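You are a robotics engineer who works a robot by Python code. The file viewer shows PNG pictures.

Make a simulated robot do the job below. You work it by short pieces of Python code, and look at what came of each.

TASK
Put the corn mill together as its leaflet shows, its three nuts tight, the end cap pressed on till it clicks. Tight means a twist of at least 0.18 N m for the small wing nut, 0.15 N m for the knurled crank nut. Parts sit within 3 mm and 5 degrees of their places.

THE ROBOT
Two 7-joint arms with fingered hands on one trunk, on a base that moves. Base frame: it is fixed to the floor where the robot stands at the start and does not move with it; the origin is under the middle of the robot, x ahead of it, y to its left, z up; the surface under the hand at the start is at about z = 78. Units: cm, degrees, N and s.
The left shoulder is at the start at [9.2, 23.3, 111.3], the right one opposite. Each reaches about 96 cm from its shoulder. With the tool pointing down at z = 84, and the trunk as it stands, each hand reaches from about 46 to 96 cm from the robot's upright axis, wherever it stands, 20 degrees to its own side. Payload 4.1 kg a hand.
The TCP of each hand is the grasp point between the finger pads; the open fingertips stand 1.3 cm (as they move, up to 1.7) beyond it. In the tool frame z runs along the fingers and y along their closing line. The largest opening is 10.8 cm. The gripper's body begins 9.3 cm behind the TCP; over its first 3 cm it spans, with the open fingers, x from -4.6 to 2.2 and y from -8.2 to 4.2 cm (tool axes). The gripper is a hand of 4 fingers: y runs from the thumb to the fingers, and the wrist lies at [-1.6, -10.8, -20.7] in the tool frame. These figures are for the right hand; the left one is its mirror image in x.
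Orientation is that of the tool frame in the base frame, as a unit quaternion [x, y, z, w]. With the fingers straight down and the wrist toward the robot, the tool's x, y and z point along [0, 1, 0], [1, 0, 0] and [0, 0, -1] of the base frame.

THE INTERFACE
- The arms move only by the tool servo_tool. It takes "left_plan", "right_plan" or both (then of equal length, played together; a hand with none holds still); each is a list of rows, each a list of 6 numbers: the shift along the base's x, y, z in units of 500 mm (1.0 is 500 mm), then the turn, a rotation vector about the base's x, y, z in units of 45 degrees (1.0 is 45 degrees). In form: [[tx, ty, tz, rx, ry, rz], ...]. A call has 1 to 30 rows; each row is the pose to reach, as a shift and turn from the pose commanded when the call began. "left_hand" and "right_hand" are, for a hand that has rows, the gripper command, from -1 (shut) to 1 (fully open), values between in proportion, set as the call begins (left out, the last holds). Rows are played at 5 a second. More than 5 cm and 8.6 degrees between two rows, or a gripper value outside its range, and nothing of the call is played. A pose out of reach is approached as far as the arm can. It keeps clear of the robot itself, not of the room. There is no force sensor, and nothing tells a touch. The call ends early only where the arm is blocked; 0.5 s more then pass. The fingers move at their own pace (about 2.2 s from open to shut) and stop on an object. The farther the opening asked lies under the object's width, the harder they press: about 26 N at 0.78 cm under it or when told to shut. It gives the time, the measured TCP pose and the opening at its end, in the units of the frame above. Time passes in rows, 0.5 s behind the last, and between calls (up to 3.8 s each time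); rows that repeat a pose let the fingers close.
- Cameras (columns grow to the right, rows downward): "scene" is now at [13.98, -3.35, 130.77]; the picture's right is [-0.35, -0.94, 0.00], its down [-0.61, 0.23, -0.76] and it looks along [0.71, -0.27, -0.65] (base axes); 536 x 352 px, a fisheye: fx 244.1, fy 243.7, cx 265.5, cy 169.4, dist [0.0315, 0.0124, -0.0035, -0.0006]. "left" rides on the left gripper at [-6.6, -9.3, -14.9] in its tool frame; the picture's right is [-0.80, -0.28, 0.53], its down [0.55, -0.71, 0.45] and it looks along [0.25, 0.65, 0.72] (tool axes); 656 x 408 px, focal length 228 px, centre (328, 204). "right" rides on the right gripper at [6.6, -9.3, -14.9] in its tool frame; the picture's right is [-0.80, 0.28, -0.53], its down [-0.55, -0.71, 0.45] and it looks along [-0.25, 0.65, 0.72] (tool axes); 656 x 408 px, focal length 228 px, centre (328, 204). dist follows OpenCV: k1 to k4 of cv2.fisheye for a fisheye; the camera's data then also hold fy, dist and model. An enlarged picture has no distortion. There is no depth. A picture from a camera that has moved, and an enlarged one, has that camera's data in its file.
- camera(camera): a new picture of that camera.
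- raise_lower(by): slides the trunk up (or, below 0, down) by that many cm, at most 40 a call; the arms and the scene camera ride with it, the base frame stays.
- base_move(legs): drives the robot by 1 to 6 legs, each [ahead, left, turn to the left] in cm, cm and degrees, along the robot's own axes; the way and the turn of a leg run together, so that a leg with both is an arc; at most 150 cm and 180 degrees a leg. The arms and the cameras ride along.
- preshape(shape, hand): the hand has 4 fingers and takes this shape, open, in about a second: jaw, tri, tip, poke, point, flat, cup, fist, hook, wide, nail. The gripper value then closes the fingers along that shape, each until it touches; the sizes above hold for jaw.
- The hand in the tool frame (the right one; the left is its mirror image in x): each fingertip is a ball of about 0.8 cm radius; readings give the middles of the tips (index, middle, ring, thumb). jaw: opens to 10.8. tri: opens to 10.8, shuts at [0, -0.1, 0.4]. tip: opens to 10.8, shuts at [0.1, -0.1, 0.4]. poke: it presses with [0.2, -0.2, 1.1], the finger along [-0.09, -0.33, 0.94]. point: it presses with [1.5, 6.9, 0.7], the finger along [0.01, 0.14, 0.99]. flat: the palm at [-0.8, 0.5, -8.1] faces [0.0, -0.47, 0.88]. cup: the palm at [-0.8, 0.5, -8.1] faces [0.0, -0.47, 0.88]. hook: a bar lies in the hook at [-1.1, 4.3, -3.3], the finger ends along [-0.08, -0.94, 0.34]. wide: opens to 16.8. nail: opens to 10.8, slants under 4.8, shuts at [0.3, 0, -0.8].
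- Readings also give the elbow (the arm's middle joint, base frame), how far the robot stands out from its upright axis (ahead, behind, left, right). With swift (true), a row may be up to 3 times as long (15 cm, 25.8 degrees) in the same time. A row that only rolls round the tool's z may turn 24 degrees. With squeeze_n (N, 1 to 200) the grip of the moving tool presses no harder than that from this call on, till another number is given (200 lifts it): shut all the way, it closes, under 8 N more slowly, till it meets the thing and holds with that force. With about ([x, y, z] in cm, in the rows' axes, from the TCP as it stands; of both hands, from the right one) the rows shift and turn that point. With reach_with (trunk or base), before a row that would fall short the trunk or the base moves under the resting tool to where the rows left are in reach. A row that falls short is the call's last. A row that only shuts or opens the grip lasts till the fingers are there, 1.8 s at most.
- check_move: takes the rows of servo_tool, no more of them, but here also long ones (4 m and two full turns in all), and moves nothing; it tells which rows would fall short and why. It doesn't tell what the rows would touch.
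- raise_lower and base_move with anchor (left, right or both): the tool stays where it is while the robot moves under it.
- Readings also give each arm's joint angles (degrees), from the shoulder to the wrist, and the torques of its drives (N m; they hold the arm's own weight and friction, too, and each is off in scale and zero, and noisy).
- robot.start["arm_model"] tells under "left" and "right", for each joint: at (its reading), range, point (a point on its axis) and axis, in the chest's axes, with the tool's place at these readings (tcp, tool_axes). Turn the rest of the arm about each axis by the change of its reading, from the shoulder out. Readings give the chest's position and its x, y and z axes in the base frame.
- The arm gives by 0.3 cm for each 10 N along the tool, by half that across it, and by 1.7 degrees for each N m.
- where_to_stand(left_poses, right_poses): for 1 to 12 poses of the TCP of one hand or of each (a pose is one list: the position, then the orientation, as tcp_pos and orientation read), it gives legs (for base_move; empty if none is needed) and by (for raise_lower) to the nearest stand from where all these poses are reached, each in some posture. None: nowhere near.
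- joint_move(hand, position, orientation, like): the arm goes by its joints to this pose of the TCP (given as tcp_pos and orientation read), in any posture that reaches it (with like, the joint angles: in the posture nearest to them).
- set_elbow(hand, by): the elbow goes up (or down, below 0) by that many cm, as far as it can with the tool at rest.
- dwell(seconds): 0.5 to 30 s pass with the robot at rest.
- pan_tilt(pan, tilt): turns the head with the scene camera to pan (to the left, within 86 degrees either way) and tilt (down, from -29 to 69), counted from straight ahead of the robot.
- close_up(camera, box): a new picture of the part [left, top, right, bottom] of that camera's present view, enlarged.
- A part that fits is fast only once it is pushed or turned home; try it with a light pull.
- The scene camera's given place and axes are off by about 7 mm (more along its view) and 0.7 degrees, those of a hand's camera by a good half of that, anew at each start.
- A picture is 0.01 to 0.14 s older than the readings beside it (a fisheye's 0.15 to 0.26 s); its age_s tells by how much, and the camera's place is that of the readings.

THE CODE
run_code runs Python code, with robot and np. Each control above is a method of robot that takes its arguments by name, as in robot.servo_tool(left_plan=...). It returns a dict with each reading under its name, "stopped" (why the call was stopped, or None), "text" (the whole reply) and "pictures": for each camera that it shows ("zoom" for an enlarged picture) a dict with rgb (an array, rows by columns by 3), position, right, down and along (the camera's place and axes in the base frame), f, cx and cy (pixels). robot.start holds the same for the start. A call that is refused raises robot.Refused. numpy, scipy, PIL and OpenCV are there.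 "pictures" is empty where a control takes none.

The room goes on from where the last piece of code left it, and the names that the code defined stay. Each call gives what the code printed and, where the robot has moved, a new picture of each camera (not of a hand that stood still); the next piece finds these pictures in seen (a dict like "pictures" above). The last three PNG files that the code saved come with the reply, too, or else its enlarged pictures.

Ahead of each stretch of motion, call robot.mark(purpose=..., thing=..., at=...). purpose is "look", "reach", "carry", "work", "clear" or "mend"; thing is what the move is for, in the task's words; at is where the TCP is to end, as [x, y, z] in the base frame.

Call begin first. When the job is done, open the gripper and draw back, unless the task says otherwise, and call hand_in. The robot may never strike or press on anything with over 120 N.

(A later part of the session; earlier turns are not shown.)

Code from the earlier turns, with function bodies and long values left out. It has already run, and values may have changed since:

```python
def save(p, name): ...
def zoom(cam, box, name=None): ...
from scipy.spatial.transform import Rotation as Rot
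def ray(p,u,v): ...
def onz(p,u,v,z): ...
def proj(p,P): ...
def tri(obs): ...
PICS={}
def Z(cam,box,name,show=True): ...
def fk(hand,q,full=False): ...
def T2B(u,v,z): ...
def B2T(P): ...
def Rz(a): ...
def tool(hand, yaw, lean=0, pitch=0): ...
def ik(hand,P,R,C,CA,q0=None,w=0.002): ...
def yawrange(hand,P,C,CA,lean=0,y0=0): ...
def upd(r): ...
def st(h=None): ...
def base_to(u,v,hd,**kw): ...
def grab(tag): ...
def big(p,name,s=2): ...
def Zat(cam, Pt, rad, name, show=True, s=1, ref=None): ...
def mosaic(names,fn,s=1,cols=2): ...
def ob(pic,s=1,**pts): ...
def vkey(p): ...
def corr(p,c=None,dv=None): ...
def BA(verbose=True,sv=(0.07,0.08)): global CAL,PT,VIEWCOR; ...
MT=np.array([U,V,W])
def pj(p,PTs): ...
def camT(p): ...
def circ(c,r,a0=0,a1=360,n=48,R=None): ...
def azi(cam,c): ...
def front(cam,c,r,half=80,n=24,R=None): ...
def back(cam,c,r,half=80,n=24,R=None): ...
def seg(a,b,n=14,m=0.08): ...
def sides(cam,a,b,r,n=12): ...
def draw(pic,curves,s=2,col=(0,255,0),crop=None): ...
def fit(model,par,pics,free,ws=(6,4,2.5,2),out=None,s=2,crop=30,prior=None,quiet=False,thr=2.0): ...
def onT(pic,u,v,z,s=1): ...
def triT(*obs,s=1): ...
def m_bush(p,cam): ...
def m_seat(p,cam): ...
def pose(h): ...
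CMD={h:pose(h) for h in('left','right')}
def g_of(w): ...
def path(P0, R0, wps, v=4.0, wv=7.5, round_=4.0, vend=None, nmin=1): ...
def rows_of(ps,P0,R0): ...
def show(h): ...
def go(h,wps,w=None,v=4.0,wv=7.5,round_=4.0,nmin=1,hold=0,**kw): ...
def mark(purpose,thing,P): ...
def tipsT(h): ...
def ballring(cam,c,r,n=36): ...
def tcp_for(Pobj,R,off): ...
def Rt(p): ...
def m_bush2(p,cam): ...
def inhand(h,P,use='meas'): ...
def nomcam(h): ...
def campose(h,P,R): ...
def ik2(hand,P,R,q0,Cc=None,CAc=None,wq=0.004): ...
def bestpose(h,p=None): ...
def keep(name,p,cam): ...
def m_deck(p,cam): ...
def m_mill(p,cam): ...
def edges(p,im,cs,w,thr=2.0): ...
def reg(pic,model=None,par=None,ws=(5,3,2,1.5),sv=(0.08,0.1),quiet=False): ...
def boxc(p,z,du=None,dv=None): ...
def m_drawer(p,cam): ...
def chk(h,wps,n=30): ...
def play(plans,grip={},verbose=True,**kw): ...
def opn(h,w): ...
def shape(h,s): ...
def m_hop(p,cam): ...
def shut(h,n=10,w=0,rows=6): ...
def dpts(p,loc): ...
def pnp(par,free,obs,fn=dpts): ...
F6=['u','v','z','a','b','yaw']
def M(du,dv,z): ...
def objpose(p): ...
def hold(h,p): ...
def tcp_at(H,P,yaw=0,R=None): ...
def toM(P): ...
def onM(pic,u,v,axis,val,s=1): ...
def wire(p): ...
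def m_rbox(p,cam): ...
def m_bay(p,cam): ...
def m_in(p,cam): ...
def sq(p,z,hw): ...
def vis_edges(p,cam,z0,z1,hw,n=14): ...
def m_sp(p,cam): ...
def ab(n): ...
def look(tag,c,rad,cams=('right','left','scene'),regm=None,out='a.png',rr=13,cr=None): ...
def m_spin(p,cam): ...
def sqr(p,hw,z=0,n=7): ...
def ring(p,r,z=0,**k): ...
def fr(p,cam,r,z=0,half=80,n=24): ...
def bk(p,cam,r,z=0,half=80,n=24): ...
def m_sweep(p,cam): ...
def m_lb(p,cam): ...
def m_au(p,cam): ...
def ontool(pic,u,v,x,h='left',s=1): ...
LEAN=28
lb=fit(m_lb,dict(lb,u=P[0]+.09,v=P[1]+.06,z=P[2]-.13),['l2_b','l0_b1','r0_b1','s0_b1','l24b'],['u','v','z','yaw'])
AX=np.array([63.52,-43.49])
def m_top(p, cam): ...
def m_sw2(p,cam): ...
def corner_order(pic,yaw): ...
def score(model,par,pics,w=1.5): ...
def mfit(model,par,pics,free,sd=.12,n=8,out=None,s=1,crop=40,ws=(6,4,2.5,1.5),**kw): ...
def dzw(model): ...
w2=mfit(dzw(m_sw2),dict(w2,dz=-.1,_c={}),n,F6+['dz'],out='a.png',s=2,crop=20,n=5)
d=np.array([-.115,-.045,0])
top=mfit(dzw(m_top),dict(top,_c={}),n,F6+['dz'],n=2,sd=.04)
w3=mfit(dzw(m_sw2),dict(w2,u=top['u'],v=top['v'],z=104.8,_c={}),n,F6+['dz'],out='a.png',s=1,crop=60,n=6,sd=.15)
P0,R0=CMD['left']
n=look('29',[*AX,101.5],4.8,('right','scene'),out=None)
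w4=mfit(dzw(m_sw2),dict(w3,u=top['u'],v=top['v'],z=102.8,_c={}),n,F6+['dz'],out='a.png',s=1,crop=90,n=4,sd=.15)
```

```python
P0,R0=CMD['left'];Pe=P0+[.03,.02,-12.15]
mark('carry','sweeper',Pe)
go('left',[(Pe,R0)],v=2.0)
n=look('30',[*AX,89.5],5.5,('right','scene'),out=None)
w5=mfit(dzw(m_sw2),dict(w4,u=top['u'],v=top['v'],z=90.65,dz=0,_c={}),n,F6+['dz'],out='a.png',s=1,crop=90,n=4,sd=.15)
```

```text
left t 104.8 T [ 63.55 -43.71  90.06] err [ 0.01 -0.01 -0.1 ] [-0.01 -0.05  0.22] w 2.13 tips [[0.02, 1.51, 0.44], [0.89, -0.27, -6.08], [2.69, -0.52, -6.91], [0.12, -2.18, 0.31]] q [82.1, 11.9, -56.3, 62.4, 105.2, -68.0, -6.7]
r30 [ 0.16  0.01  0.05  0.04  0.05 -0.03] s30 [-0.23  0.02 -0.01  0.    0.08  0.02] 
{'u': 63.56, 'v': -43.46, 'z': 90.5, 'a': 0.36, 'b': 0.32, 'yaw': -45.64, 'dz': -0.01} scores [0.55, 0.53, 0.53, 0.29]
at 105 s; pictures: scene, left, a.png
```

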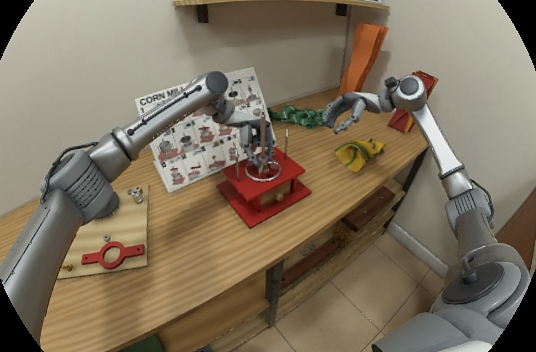

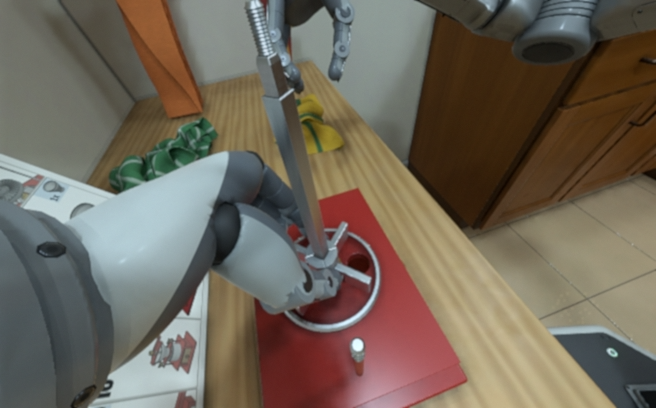

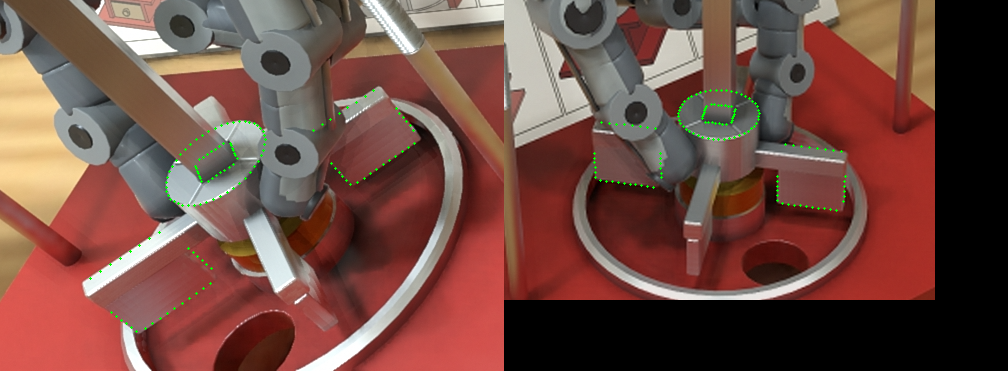

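```python
P0,R0=CMD['left'];lb['yaw']=-16.6
GP=np.array([0.06,-0.15,0.38])
Rl=tool('left',lb['yaw']-45,LEAN);Pl=tcp_for([lb['u'],lb['v'],lb['z']-1.11+.75],Rl,GP)
w=[(P0+[.5,0,4],None),(P0+[4.5,1,11],None),([70,-24,101],tool('left',-78,LEAN)),(Pl+[0,0,9],Rl),(Pl+[0,0,3],Rl)]
chk('left',w)
mark('clear','sweeper',w[1][0])
opn('left',4.4)
mark('reach','lower burr',Pl)
go('left',w,round_=3)
Zat('left',[lb['u'],lb['v'],lb['z']],5,'l31',False)
l2=mfit(m_lb,lb,['l31'],['u','v','yaw'],n=3,ws=(10,6,4,2),out='b.png',crop=60)
n=look('31s',M(0,0,90),5.5,('right','scene'),out=None)
w6=mfit(dzw(m_sw2),dict(w5,_c={}),n,F6+['dz'],n=3,out='a.png',crop=90)
```

```text
10 rows: every row is in reach
left t 106.3 T [ 63.54 -43.74  90.06] err [ 0.   -0.05 -0.1 ] [-0.01 -0.05  0.22] w 4.25 tips [[0.03, 3.01, 0.5], [1.0, -0.43, -5.22], [2.75, -0.63, -5.97], [0.28, -3.12, 0.22]] q [82.2, 11.9, -56.4, 62.3, 105.2, -68.0, -6.7]
left t 111.5 T [77.43 20.56 83.68] err [-0.11  0.08  0.14] [-0.02  0.04 -0.28] w 4.23 tips [[0.03, 3.01, 0.5], [1.09, -0.45, -5.07], [2.75, -0.63, -5.97], [0.35, -2.98, 0.24]] q [45.8, 74.5, -41.0, 75.3, 126.6, -77.0, -34.4]
{'u': 77.3, 'v': 20.41, 'yaw': -12.92} scores [0.42, 0.41, 0.41]
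r31s [0.02 0.03 0.04 0.01 0.1  0.02] s31s [-0.14  0.   -0.12  0.02  0.    0.03] 
{'u': 63.58, 'v': -43.47, 'z': 90.42, 'a': 0.12, 'b': -0.07, 'yaw': -45.14, 'dz': -0.0} scores [0.62, 0.62, 0.62]
at 112 s; pictures: scene, left, b.png, a.png
```

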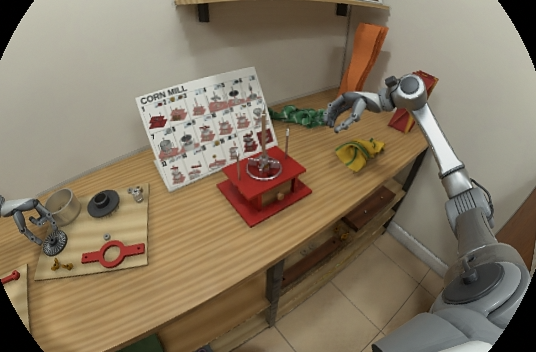

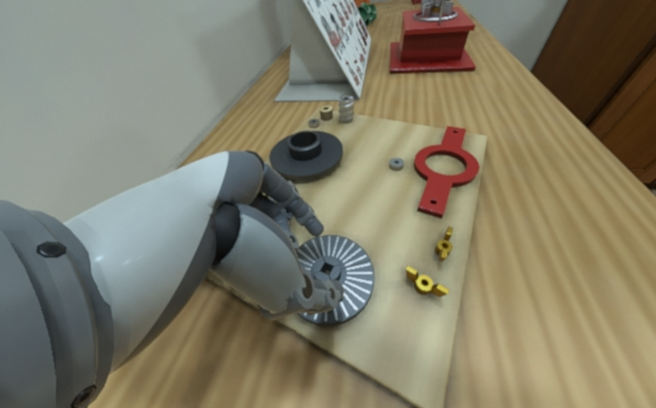

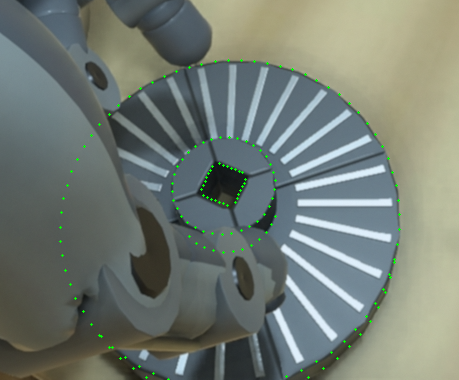

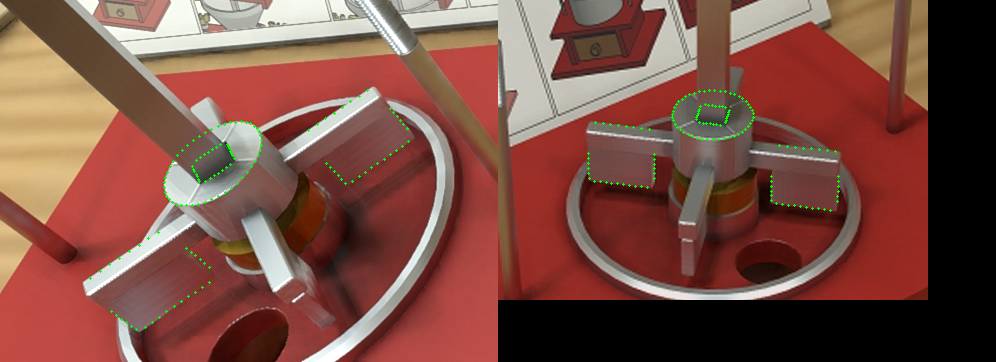

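```python
Pl=tcp_for([77.33,20.48,lb['z']-1.11+.72],Rl,GP)
mark('reach','lower burr',Pl)
go('left',[(Pl,Rl)],v=1.5)
shut('left',18,rows=5)
mark('carry','lower burr',M(0,0,108))
go('left',[(Pl+[0,0,4],Rl)],v=1.8)
def m_lb2(p,cam):
    cl=Rt(p).T@(cam-[p['u'],p['v'],p['z']]);cl=p['_c'].setdefault(tuple(cam.round(1)),cl);el=cl[2]/np.linalg.norm(cl)
    o=[fr(p,cam,4.39,-1.11,100,40),fr(p,cam,4.39,-1.96,75,30)]
    o+=[bk(p,cam,4.39,-1.11,75,30)]
    o+=[ring(p,1.29,n=36)]+sqr(p,.48) if el>.3 else [fr(p,cam,1.29,0,70)]
    return o
c=[77.33,20.48,lb['z']+4];Zat('left',c,5,'l32',False);Zat('scene',c,6,'s32',False);Zat('right',c,6,'r32',False)
l3=mfit(m_lb2,dict(lb,u=c[0],v=c[1],z=c[2],a=0,b=0,_c={}),['l32','s32'],F6,n=5,ws=(12,8,4,2),out='a.png',crop=100)
```

```text
left t 112.8 T [77.47 20.64 81.21] err [-0.05  0.23  0.7 ] [0.47 0.17 0.31] w 4.34 tips [[0.03, 3.01, 0.5], [1.09, -0.45, -5.07], [2.75, -0.63, -5.97], [0.26, -3.2, 0.35]] q [44.4, 72.8, -41.3, 74.1, 125.2, -75.8, -35.3]
left t 114.4 T [77.42 20.76 81.15] err [-0.09  0.35  0.64] [0.65 0.38 0.36] w 2.85 tips [[0.05, 2.24, 0.44], [0.99, -0.36, -5.07], [2.75, -0.63, -5.97], [0.19, -2.63, 0.37]] q [44.6, 72.8, -41.4, 74.0, 124.9, -76.0, -35.1]
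left t 116.6 T [77.56 20.48 84.35] err [ 0.05  0.07 -0.16] [-0.03  0.06  0.19] w 0.02 tips [[-0.18, 0.5, 0.41], [1.02, -0.47, -5.47], [2.65, -0.7, -6.32], [-0.19, -0.47, 0.35]] q [45.6, 74.7, -39.7, 76.2, 126.1, -77.3, -32.7]
{'u': 77.21, 'v': 20.53, 'z': 84.55, 'a': 0.86, 'b': -3.46, 'yaw': -24.22} scores [0.18, 0.18, 0.16, 0.15]
at 117 s; pictures: scene, left, a.png
```

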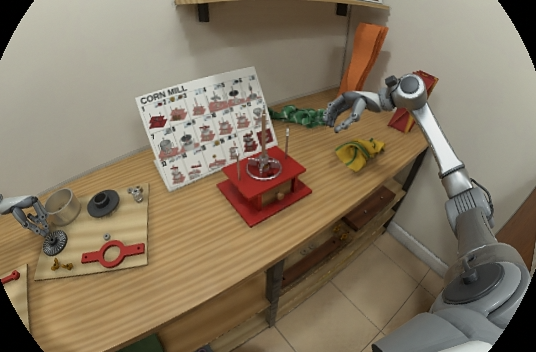

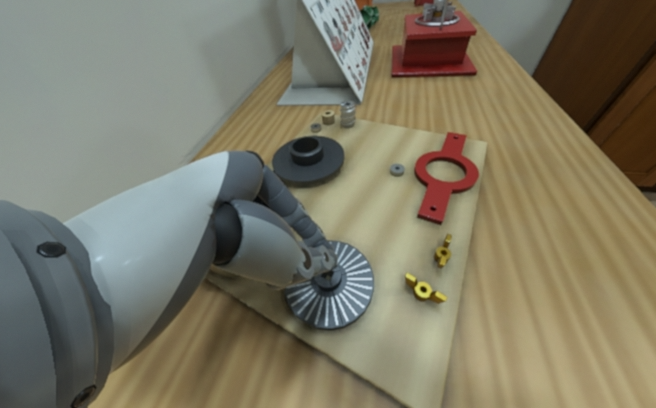

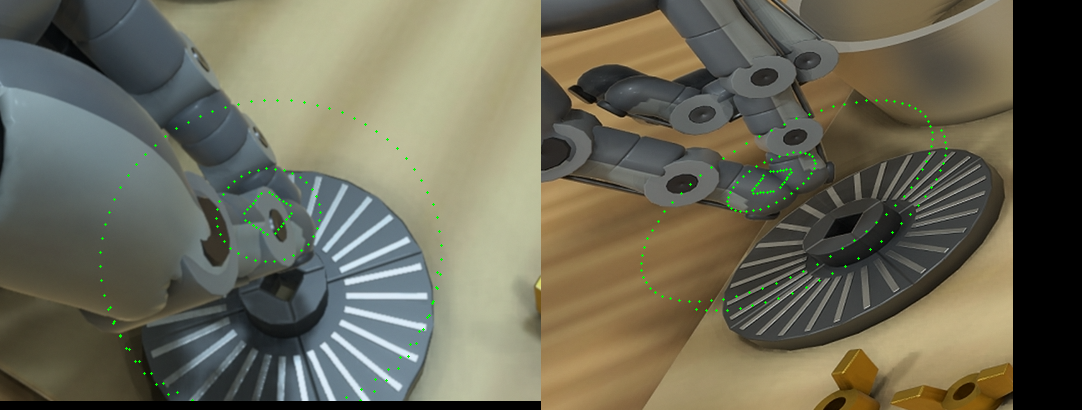

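```python
P=pose('left')[0]
Zat('scene',P+[1,0,1.5],5,'s32b',False);Zat('right',P+[1,0,1.5],5,'r32b',False);big(PICS['s32b'],'a.png');big(PICS['r32b'],'b.png')
s=PICS['s26']['state'];P26=B2T(s['left_tcp_pos']);R26=Rot.from_quat(s['left_orientation']).as_matrix();t26=P26+(np.array(s['left_fingertips'])@R26.T)@MT.T;print(t26)
mosaic([draw(n,[ballring(camT(corr(n)),t,0.8) for t in t26[[0,3]]],3,crop=130) for n in('s26','r26')],'c.png')
```

```text
[[ 63.46 -45.22 107.37]
 [ 67.33 -43.28 112.64]
 [ 69.31 -42.99 112.53]
 [ 63.61 -41.45 107.37]]
at 117 s; pictures: a.png, b.png
```

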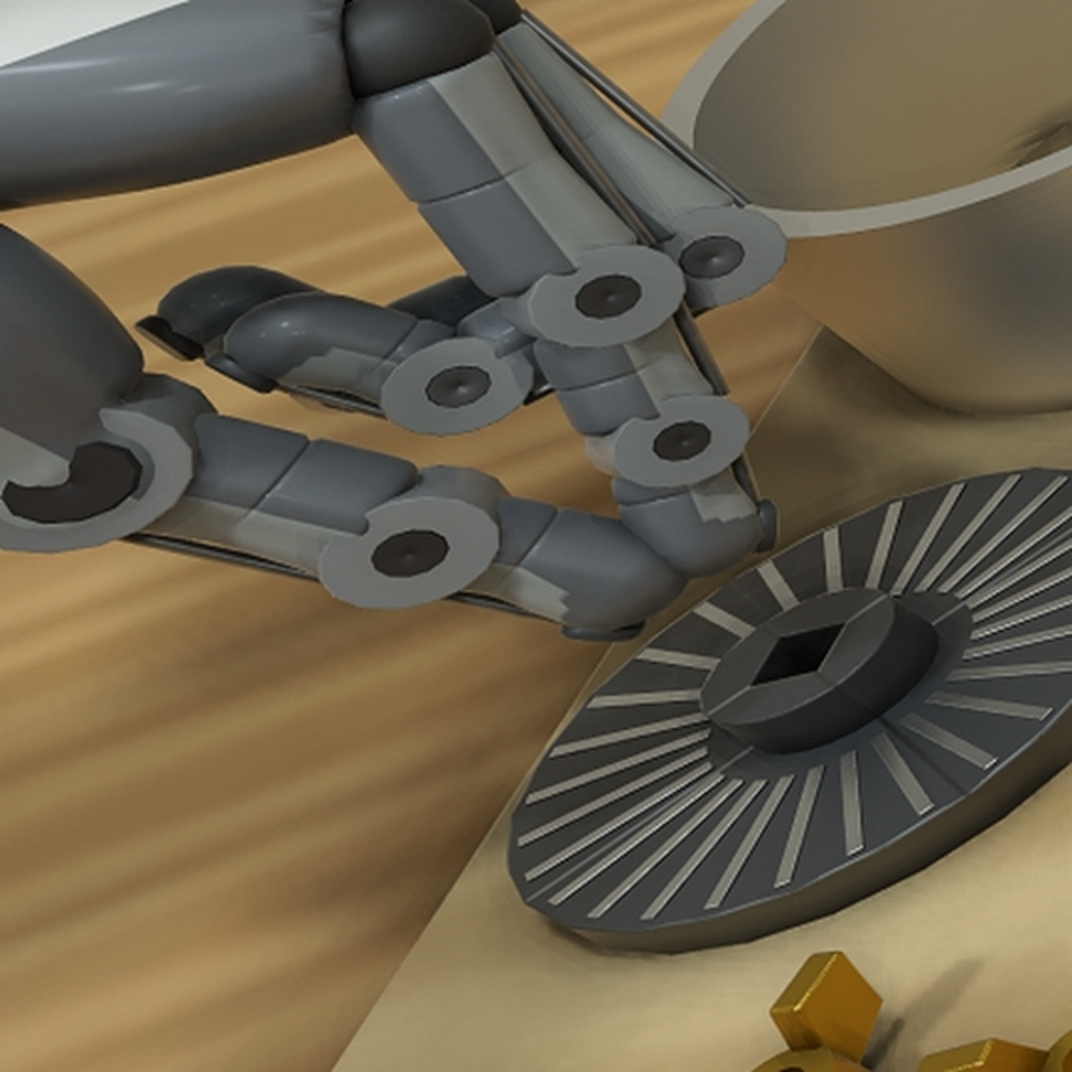

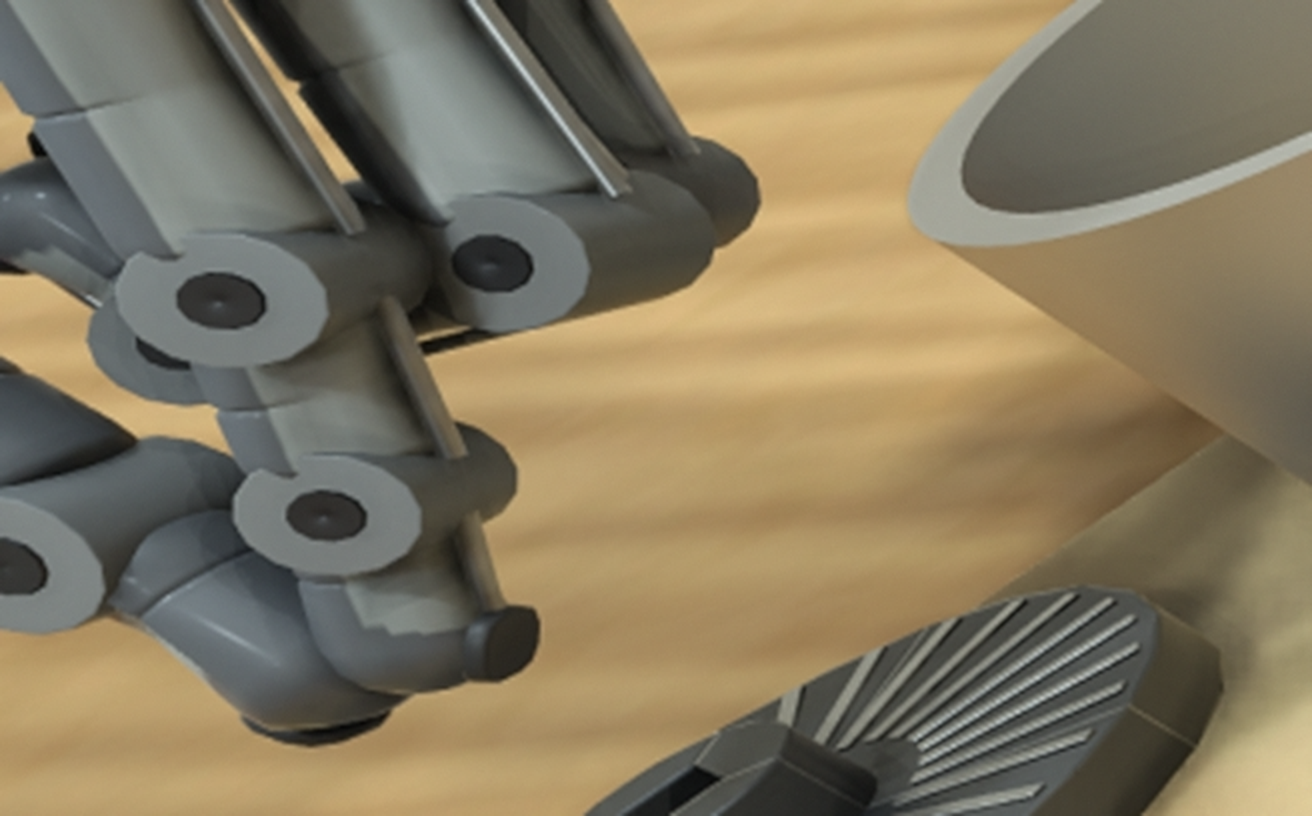

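```python
print(tipsT('left'))
for k,(a,b) in dict(thumbnail=((605,634),(315,737)),indexnail=((768,526),(504,644)),tIP=((410,553),(12,566)),mPIP=((712,257),(492,263)),iDIP=((682,440),(326,515))).items():
    X,e=triT(('s32b',*a),('r32b',*b),s=2);print(k,X,e,inhand('left',X))
def m_lb3(p,cam): return [ring(p,1.29,n=36),fr(p,cam,1.29,-p['h0'],60,14),ring(p,p['R1'],-p['h0']),ring(p,4.39,-p['h'],n=72),fr(p,cam,4.39,-p['H'],60)]+sqr(p,.48)
l4=mfit(m_lb3,dict(lb,h0=.9,R1=1.7,h=1.15,H=1.96),['s32b','l2_b','r0_b1','s0_b1','l24b'],['u','v','z','h0','R1','h','H'],n=2,out='a.png',s=1)
```

```text
[[77.49 19.87 84.07]
 [80.39 22.56 88.7 ]
 [81.89 23.64 88.68]
 [77.04 20.73 84.13]]
thumbnail [76.29 21.18 83.6 ] [0.1, 0.1] [-0.34 -1.23  1.03]
indexnail [77.35 19.22 83.74] [0.02, 0.02] [-0.41  1.01  0.91]
tIP [76.51 21.79 86.58] [0.03, 0.03] [-1.31 -1.65 -1.83]
mPIP [80.39 18.29 87.28] [0.04, 0.04] [-0.11  3.28 -3.26]
iDIP [77.56 19.04 85.98] [0.04, 0.04] [-1.37  1.27 -1.11]
{'u': 77.36, 'v': 20.55, 'z': 80.55, 'h0': 1.06, 'R1': 1.8, 'h': 1.12, 'H': 1.96} scores [0.56, 0.56]
at 117 s; pictures: a.png
```

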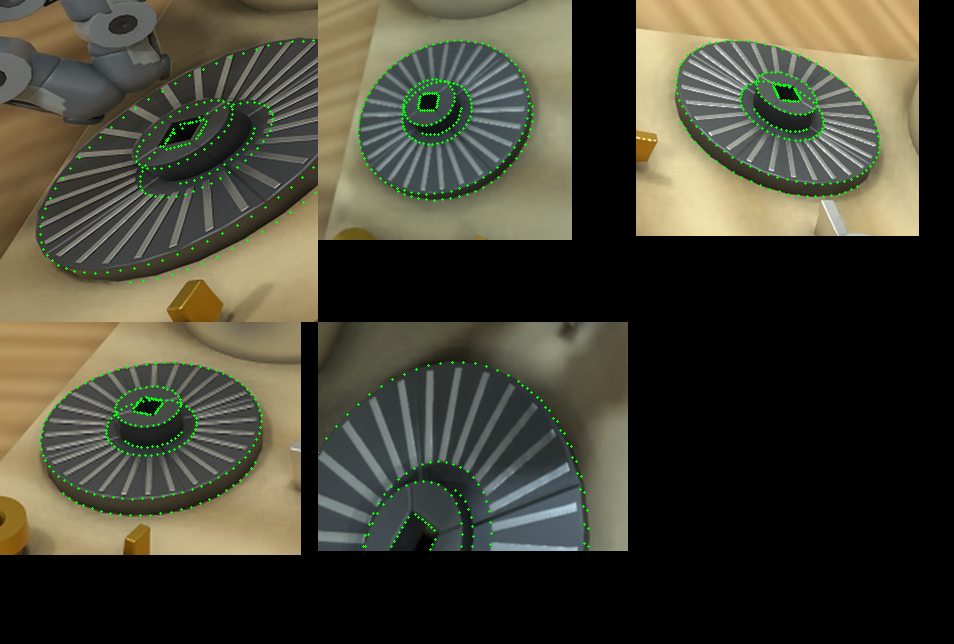

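```python
mark('mend','lower burr',Pl)
shape('left','nail')
opn('left',3.8)
P=pose('left')[0];print(tipsT('left'))
Zat('scene',P+[1,0,1.5],5,'s33',False);Zat('right',P+[1,0,1.5],5,'r33',False);Zat('left',P+[0,0,-1],4.5,'l33',False);big(PICS['s33'],'a.png');big(PICS['r33'],'b.png');big(PICS['l33'],'c.png')
```

```text
left t 117.5 T [77.55 20.5  84.35] err [ 0.04  0.09 -0.16] [-0.03  0.06  0.19] w 10.33 tips [[-0.04, 5.3, 0.51], [1.0, -0.43, -5.12], [2.68, -0.65, -6.01], [0.75, -5.8, 0.32]] q [45.6, 74.7, -39.7, 76.2, 126.1, -77.3, -32.7]
left t 119.8 T [77.55 20.5  84.35] err [ 0.04  0.09 -0.16] [-0.03  0.06  0.19] w 3.8 tips [[-0.03, 2.75, -0.67], [0.94, -0.42, -5.02], [2.68, -0.65, -6.01], [0.12, -2.85, -0.89]] q [45.6, 74.7, -39.7, 76.2, 126.1, -77.3, -32.7]
[[79.12 18.22 84.96]
 [80.15 22.4  88.34]
 [81.8  23.56 88.39]
 [76.65 23.25 85.08]]
at 120 s; pictures: scene, left, a.png, b.png, c.png
```

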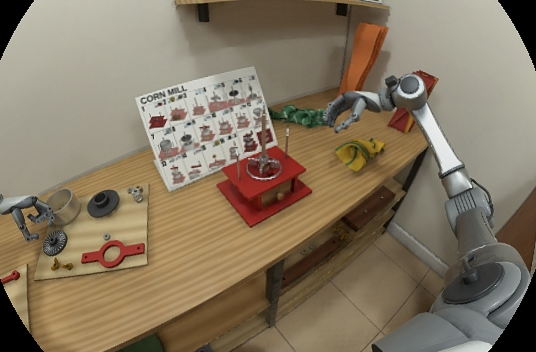

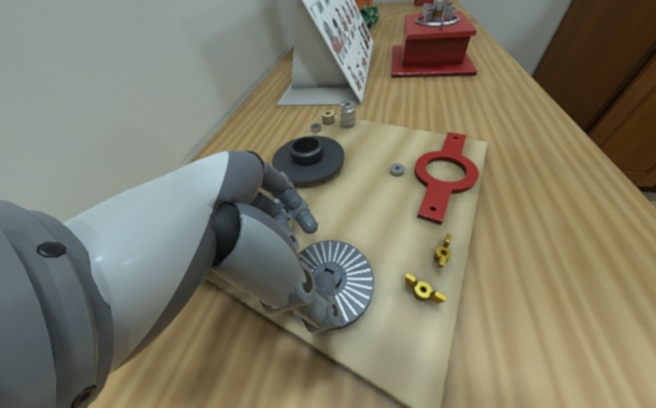

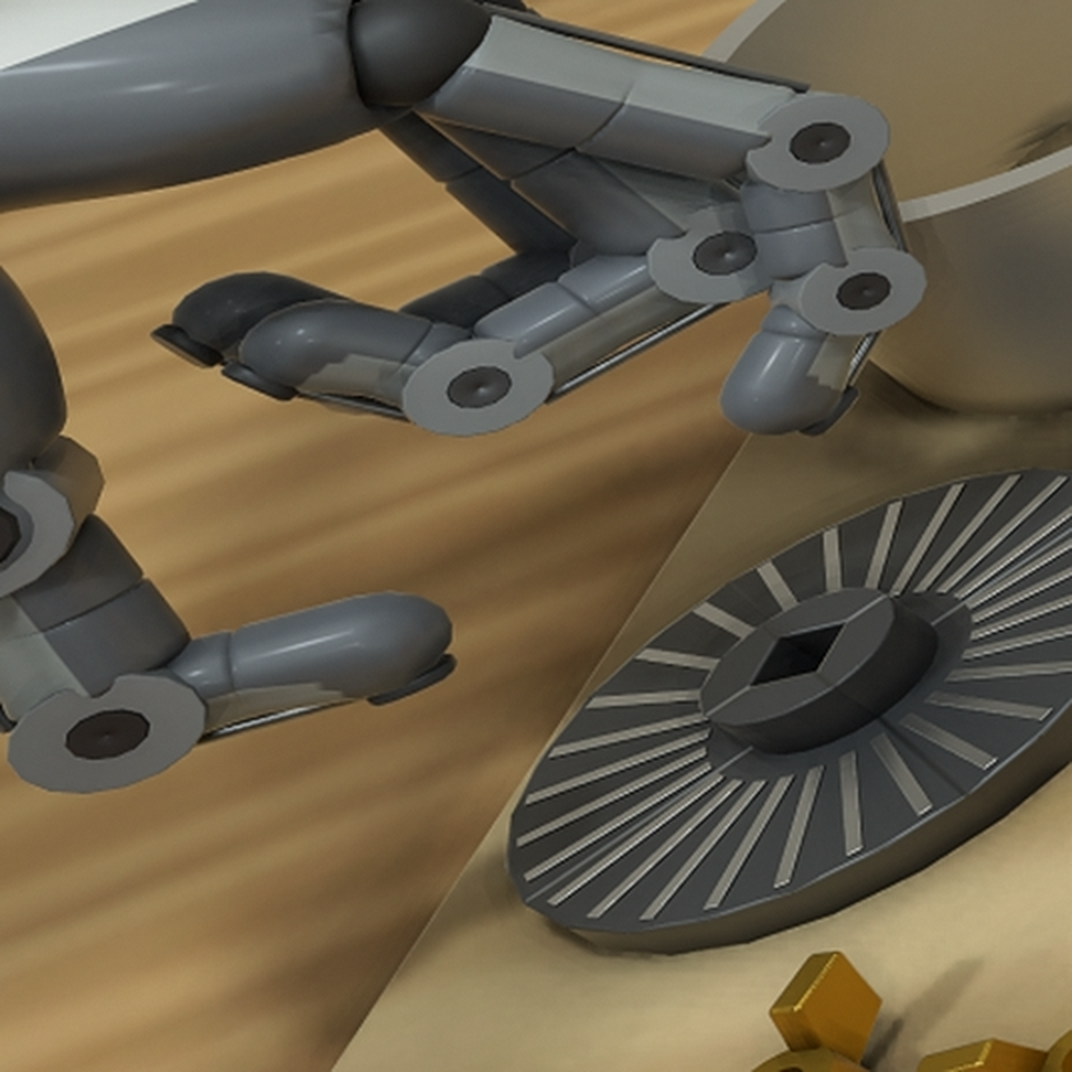

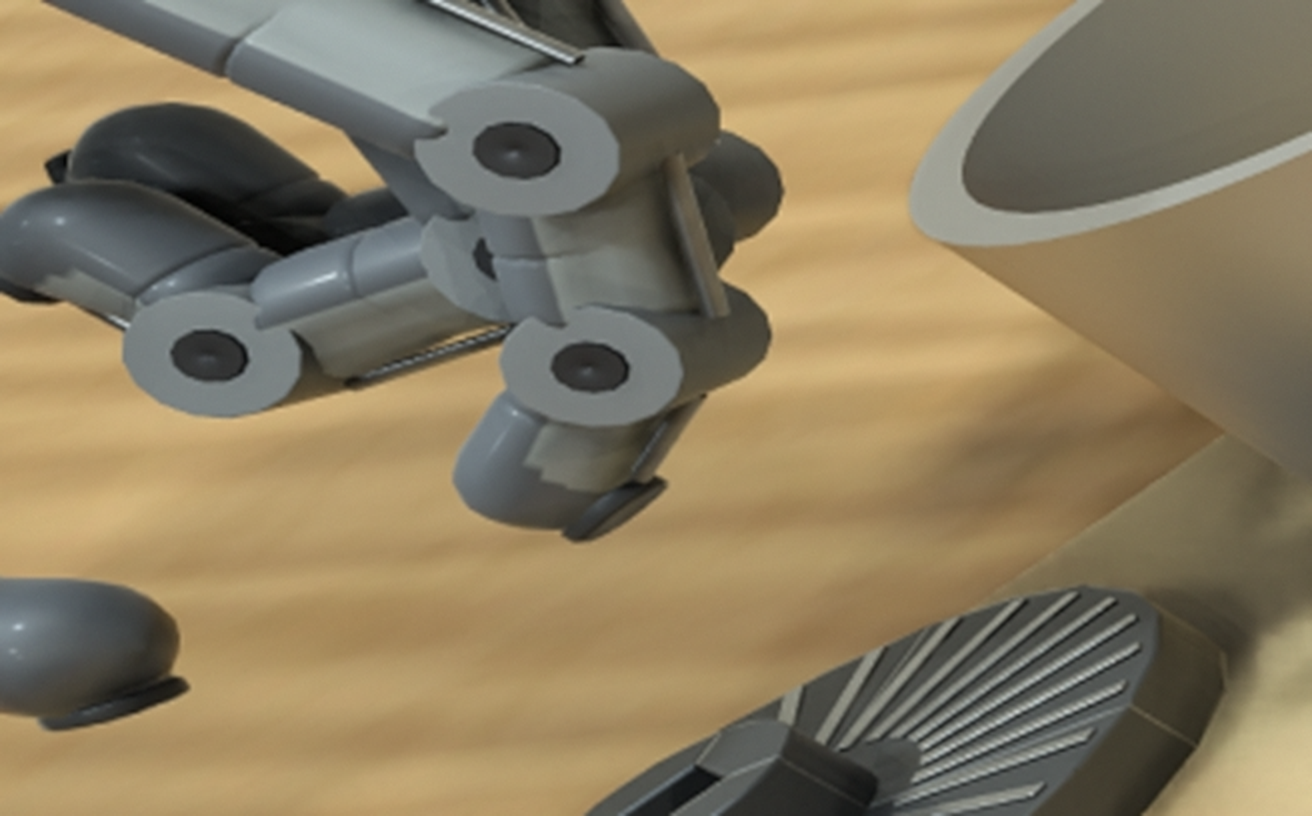

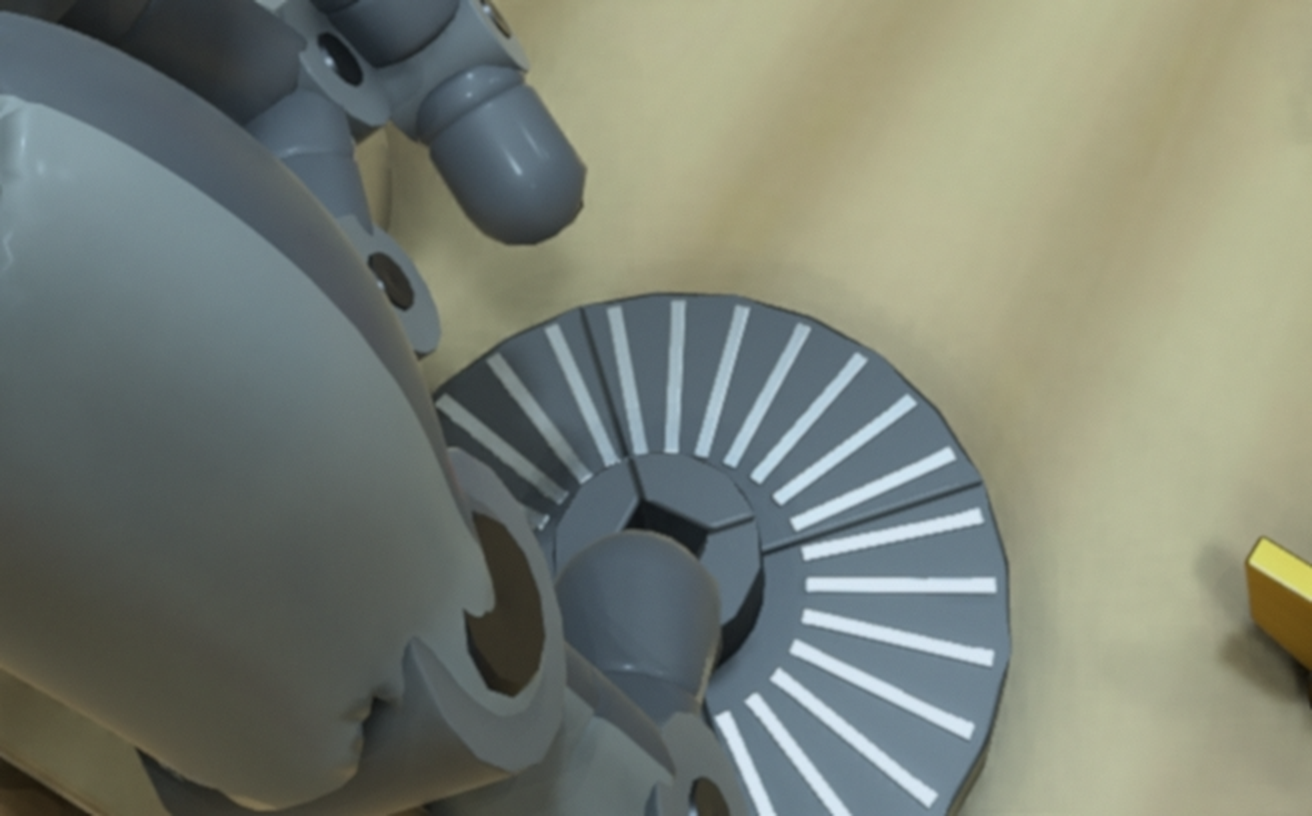

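```python
for k,(a,b) in dict(tnF=((455,660),(187,687)),tnR=((375,702),(47,726)),inF=((810,433),(575,540)),iDIP=((862,290),(590,367)),mDIP=((480,386),(209,355)),iPIP=((821,142),(516,150))).items():
    X,e=triT(('s33',*a),('r33',*b),s=2);print(k,X,e,inhand('left',X))
print('tIP',ontool('s33',107,733,-.9,s=2),ontool('s33',107,733,-.6,s=2))
def m_lb4(p,cam):
    o=[ring(p,4.37,-1.1,n=72),ring(p,1.29,n=36)]
    return o+[dpts(p,seg([1.5,0,-1.1],[4.3,0,-1.1],8)@Rz(45+90*k).T) for k in range(4)]
l5=mfit(m_lb4,dict(lb,z=80.55),['l33'],['u','v','yaw'],n=4,ws=(10,6,4,2),out='a.png',s=1)
```

```text
tnF [76.43 22.52 84.24] [0.09, 0.09] [ 0.03 -2.32  0.11]
tnR [75.62 23.06 84.64] [0.04, 0.04] [-0.56 -3.17 -0.03]
inF [78.27 18.17 84.48] [0.01, 0.01] [-0.49  2.39  0.11]
iDIP [79.31 16.59 86.28] [0.03, 0.03] [-1.2   4.27 -1.55]
mDIP [78.9  20.7  87.42] [0.03, 0.03] [-0.32  0.47 -3.31]
iPIP [80.56 15.93 88.66] [0.05, 0.05] [-1.63  5.45 -4.02]
tIP [-0.9  -4.99 -1.75] [-0.6  -5.03 -1.72]
{'u': 77.25, 'v': 20.5, 'yaw': -11.97} scores [0.39, 0.39, 0.38, 0.17]
at 120 s; pictures: a.png
```

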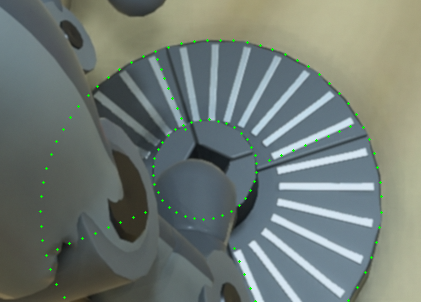

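```python
print(onT('l33',980,483,79.45,2),onT('l33',584,308,79.45,2))
c=np.array([77.28,20.5]);
for q in(onT('l33',980,483,79.45,2),onT('l33',584,308,79.45,2)): print(np.degrees(np.arctan2(q[1]-l5['v'],q[0]-l5['u'])))
Rl=tool('left',-16.6-45,30);GN=np.array([0.05,-0.05,-0.72])
Pl=tcp_for([77.3,20.5,80],Rl,GN);Pl[2]=79.72
mark('mend','lower burr',Pl)
go('left',[(Pl+[0,0,1.6],Rl),(Pl,Rl)],v=1.2)
shut('left',12,rows=6)
P=pose('left')[0];print(tipsT('left'))
Zat('scene',P+[0,0,1],4,'s34',False);Zat('right',P+[0,0,1],4,'r34',False);Zat('left',P,4.5,'l34',False);mosaic(['s34','r34','l34'],'a.png')
```

```text
[73.42 18.47 79.45] [79.25 16.65 79.45]
-152.03987023884886
-62.48739951371308
left t 121.3 T [76.85 20.22 79.78] err [-0.12 -0.04  0.06] [-0.08 -0.07  0.25] w 3.79 tips [[-0.18, 2.57, -0.82], [0.94, -0.42, -5.02], [2.68, -0.65, -6.01], [0.12, -2.85, -0.89]] q [42.9, 71.4, -40.8, 73.0, 125.9, -76.1, -36.1]
left t 123.0 T [77.05 20.39 79.73] err [0.08 0.12 0.01] [ 0.02 -0.03  0.22] w 2.25 tips [[-0.23, 1.79, -0.87], [0.92, -0.36, -5.94], [2.69, -0.68, -6.67], [0.01, -1.85, -0.96]] q [42.9, 71.4, -40.8, 73.0, 125.8, -76.0, -36.2]
[[78.11 18.93 80.6 ]
 [80.18 22.51 84.42]
 [81.69 23.7  84.16]
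 [76.59 22.24 80.56]]
at 123 s; pictures: scene, left, a.png
```

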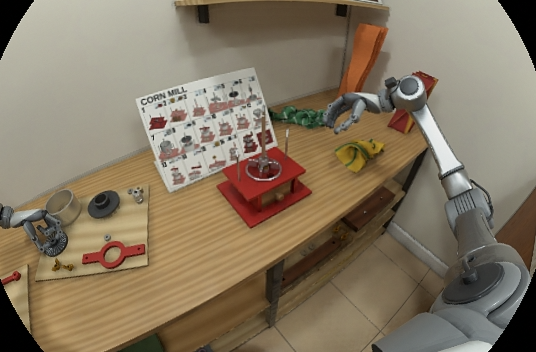

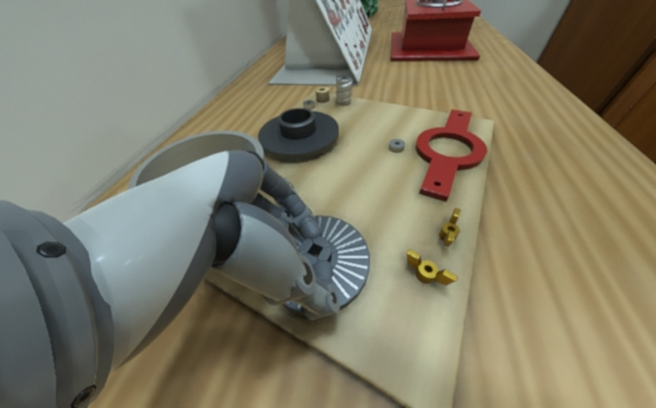

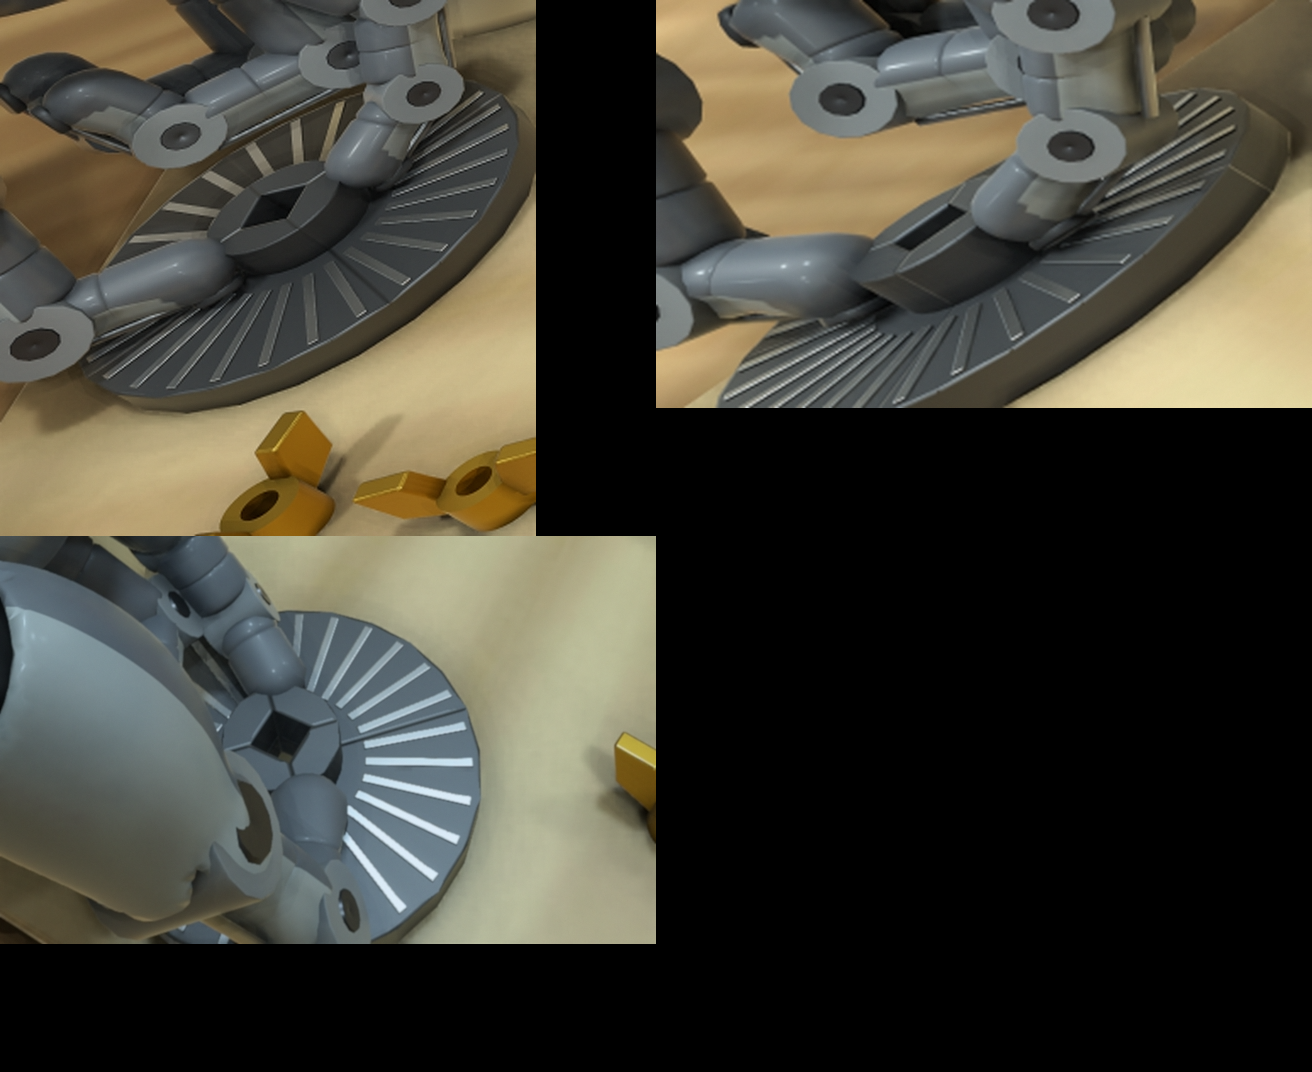

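```python
mark('carry','lower burr',M(0,0,108))
play({'left':[(Pl+[0,0,z],Rl) for z in(.3,.8,1.3,1.5,1.5)]})
P=pose('left')[0];print(tipsT('left'))
Zat('scene',P+[0,0,.5],5,'s35',False);Zat('right',P+[0,0,.5],5,'r35',False);Zat('left',P,4.5,'l35',False);mosaic(['s35','r35','l35'],'a.png')
```

```text
left t 124.5 T [76.97 20.21 81.18] err [ 0.   -0.06 -0.04] [ 0.07 -0.13  0.22] w 0.63 tips [[-0.29, 0.85, -0.69], [0.86, -0.35, -5.36], [2.69, -0.78, -6.14], [-0.21, -1.13, -1.03]] q [43.4, 72.3, -40.3, 74.0, 126.2, -76.5, -35.0]
[[77.46 19.5  81.92]
 [79.8  22.15 85.4 ]
 [81.33 23.47 85.17]
 [76.72 21.36 82.18]]
at 125 s; pictures: scene, left, a.png
```

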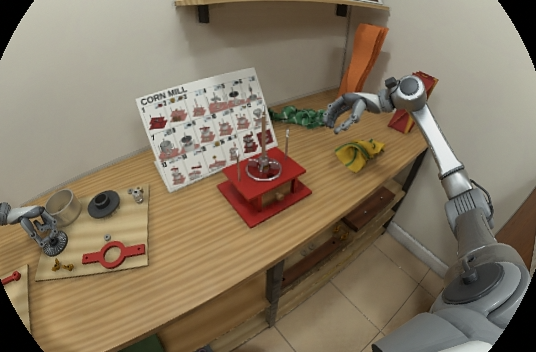

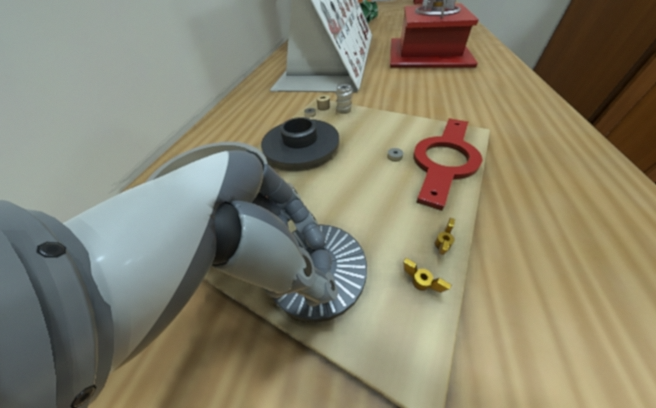

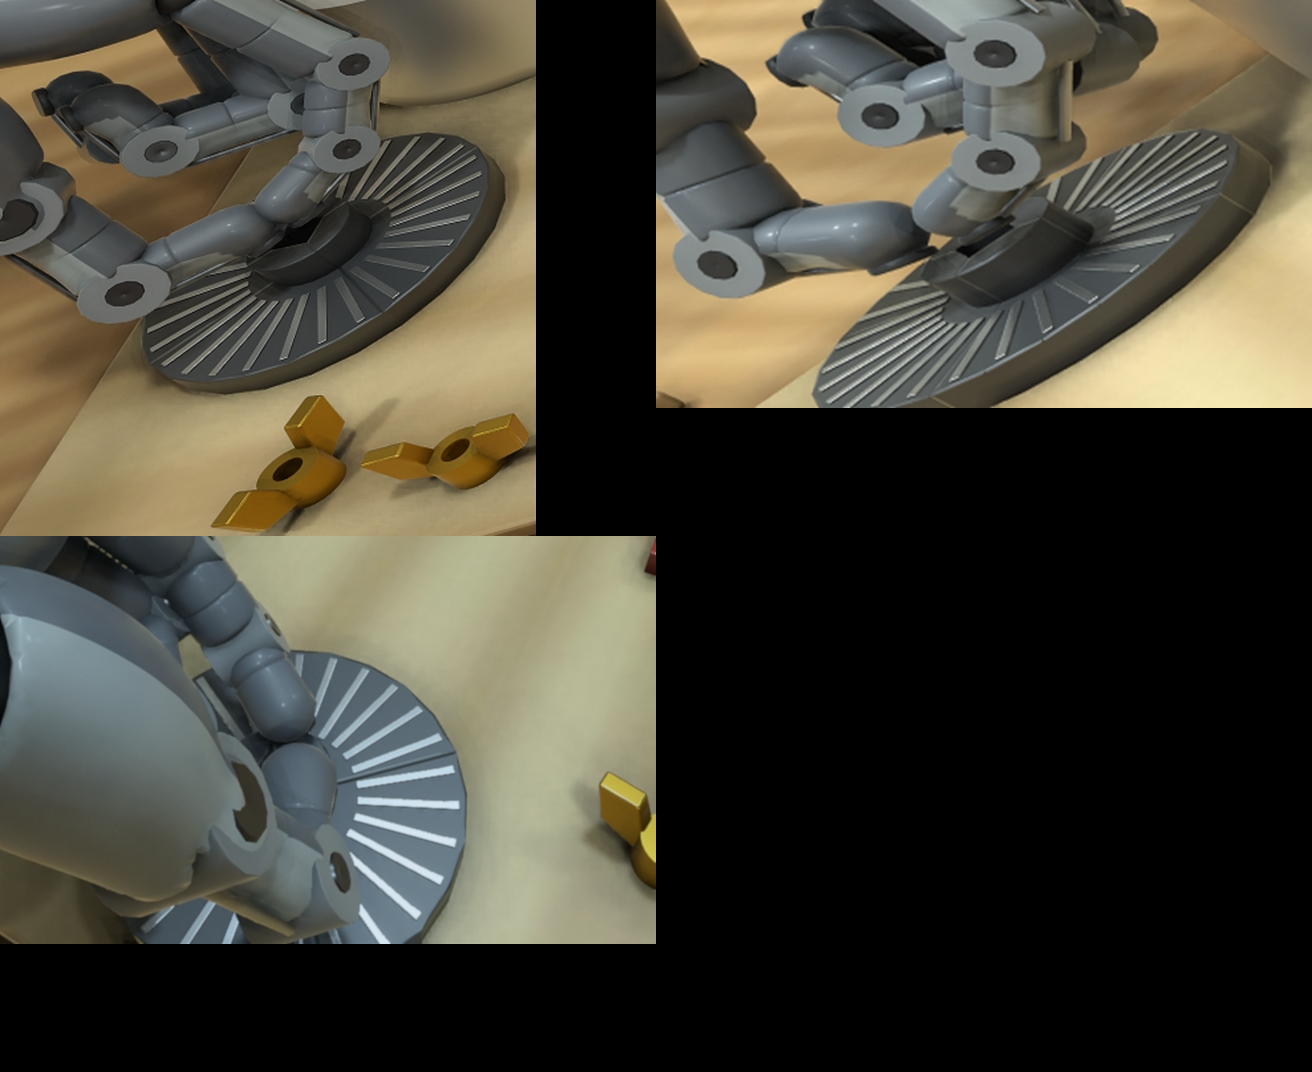

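```python
big(PICS['r34'],'a.png');big(PICS['s34'],'b.png')
def m_lb5(p,cam): return [ring(p,1.29,n=36),fr(p,cam,4.37,-1.1,90,40),fr(p,cam,4.37,-1.96,60)]+sqr(p,.48)
for n in('s34','r34'):
    q=mfit(m_lb5,dict(lb,u=77.3,v=20.5,z=80.55),[n],['u','v','z'],n=5,sd=.2,ws=(10,6,4,2),prior=dict(u=(77.3,.05),v=(20.5,.05)))
```

```text
{'u': 77.23, 'v': 20.37, 'z': 80.73} scores [0.71, 0.71, 0.71, 0.71]
{'u': 77.26, 'v': 20.46, 'z': 80.73} scores [0.5, 0.5, 0.5, 0.19]
at 125 s; pictures: a.png, b.png
```

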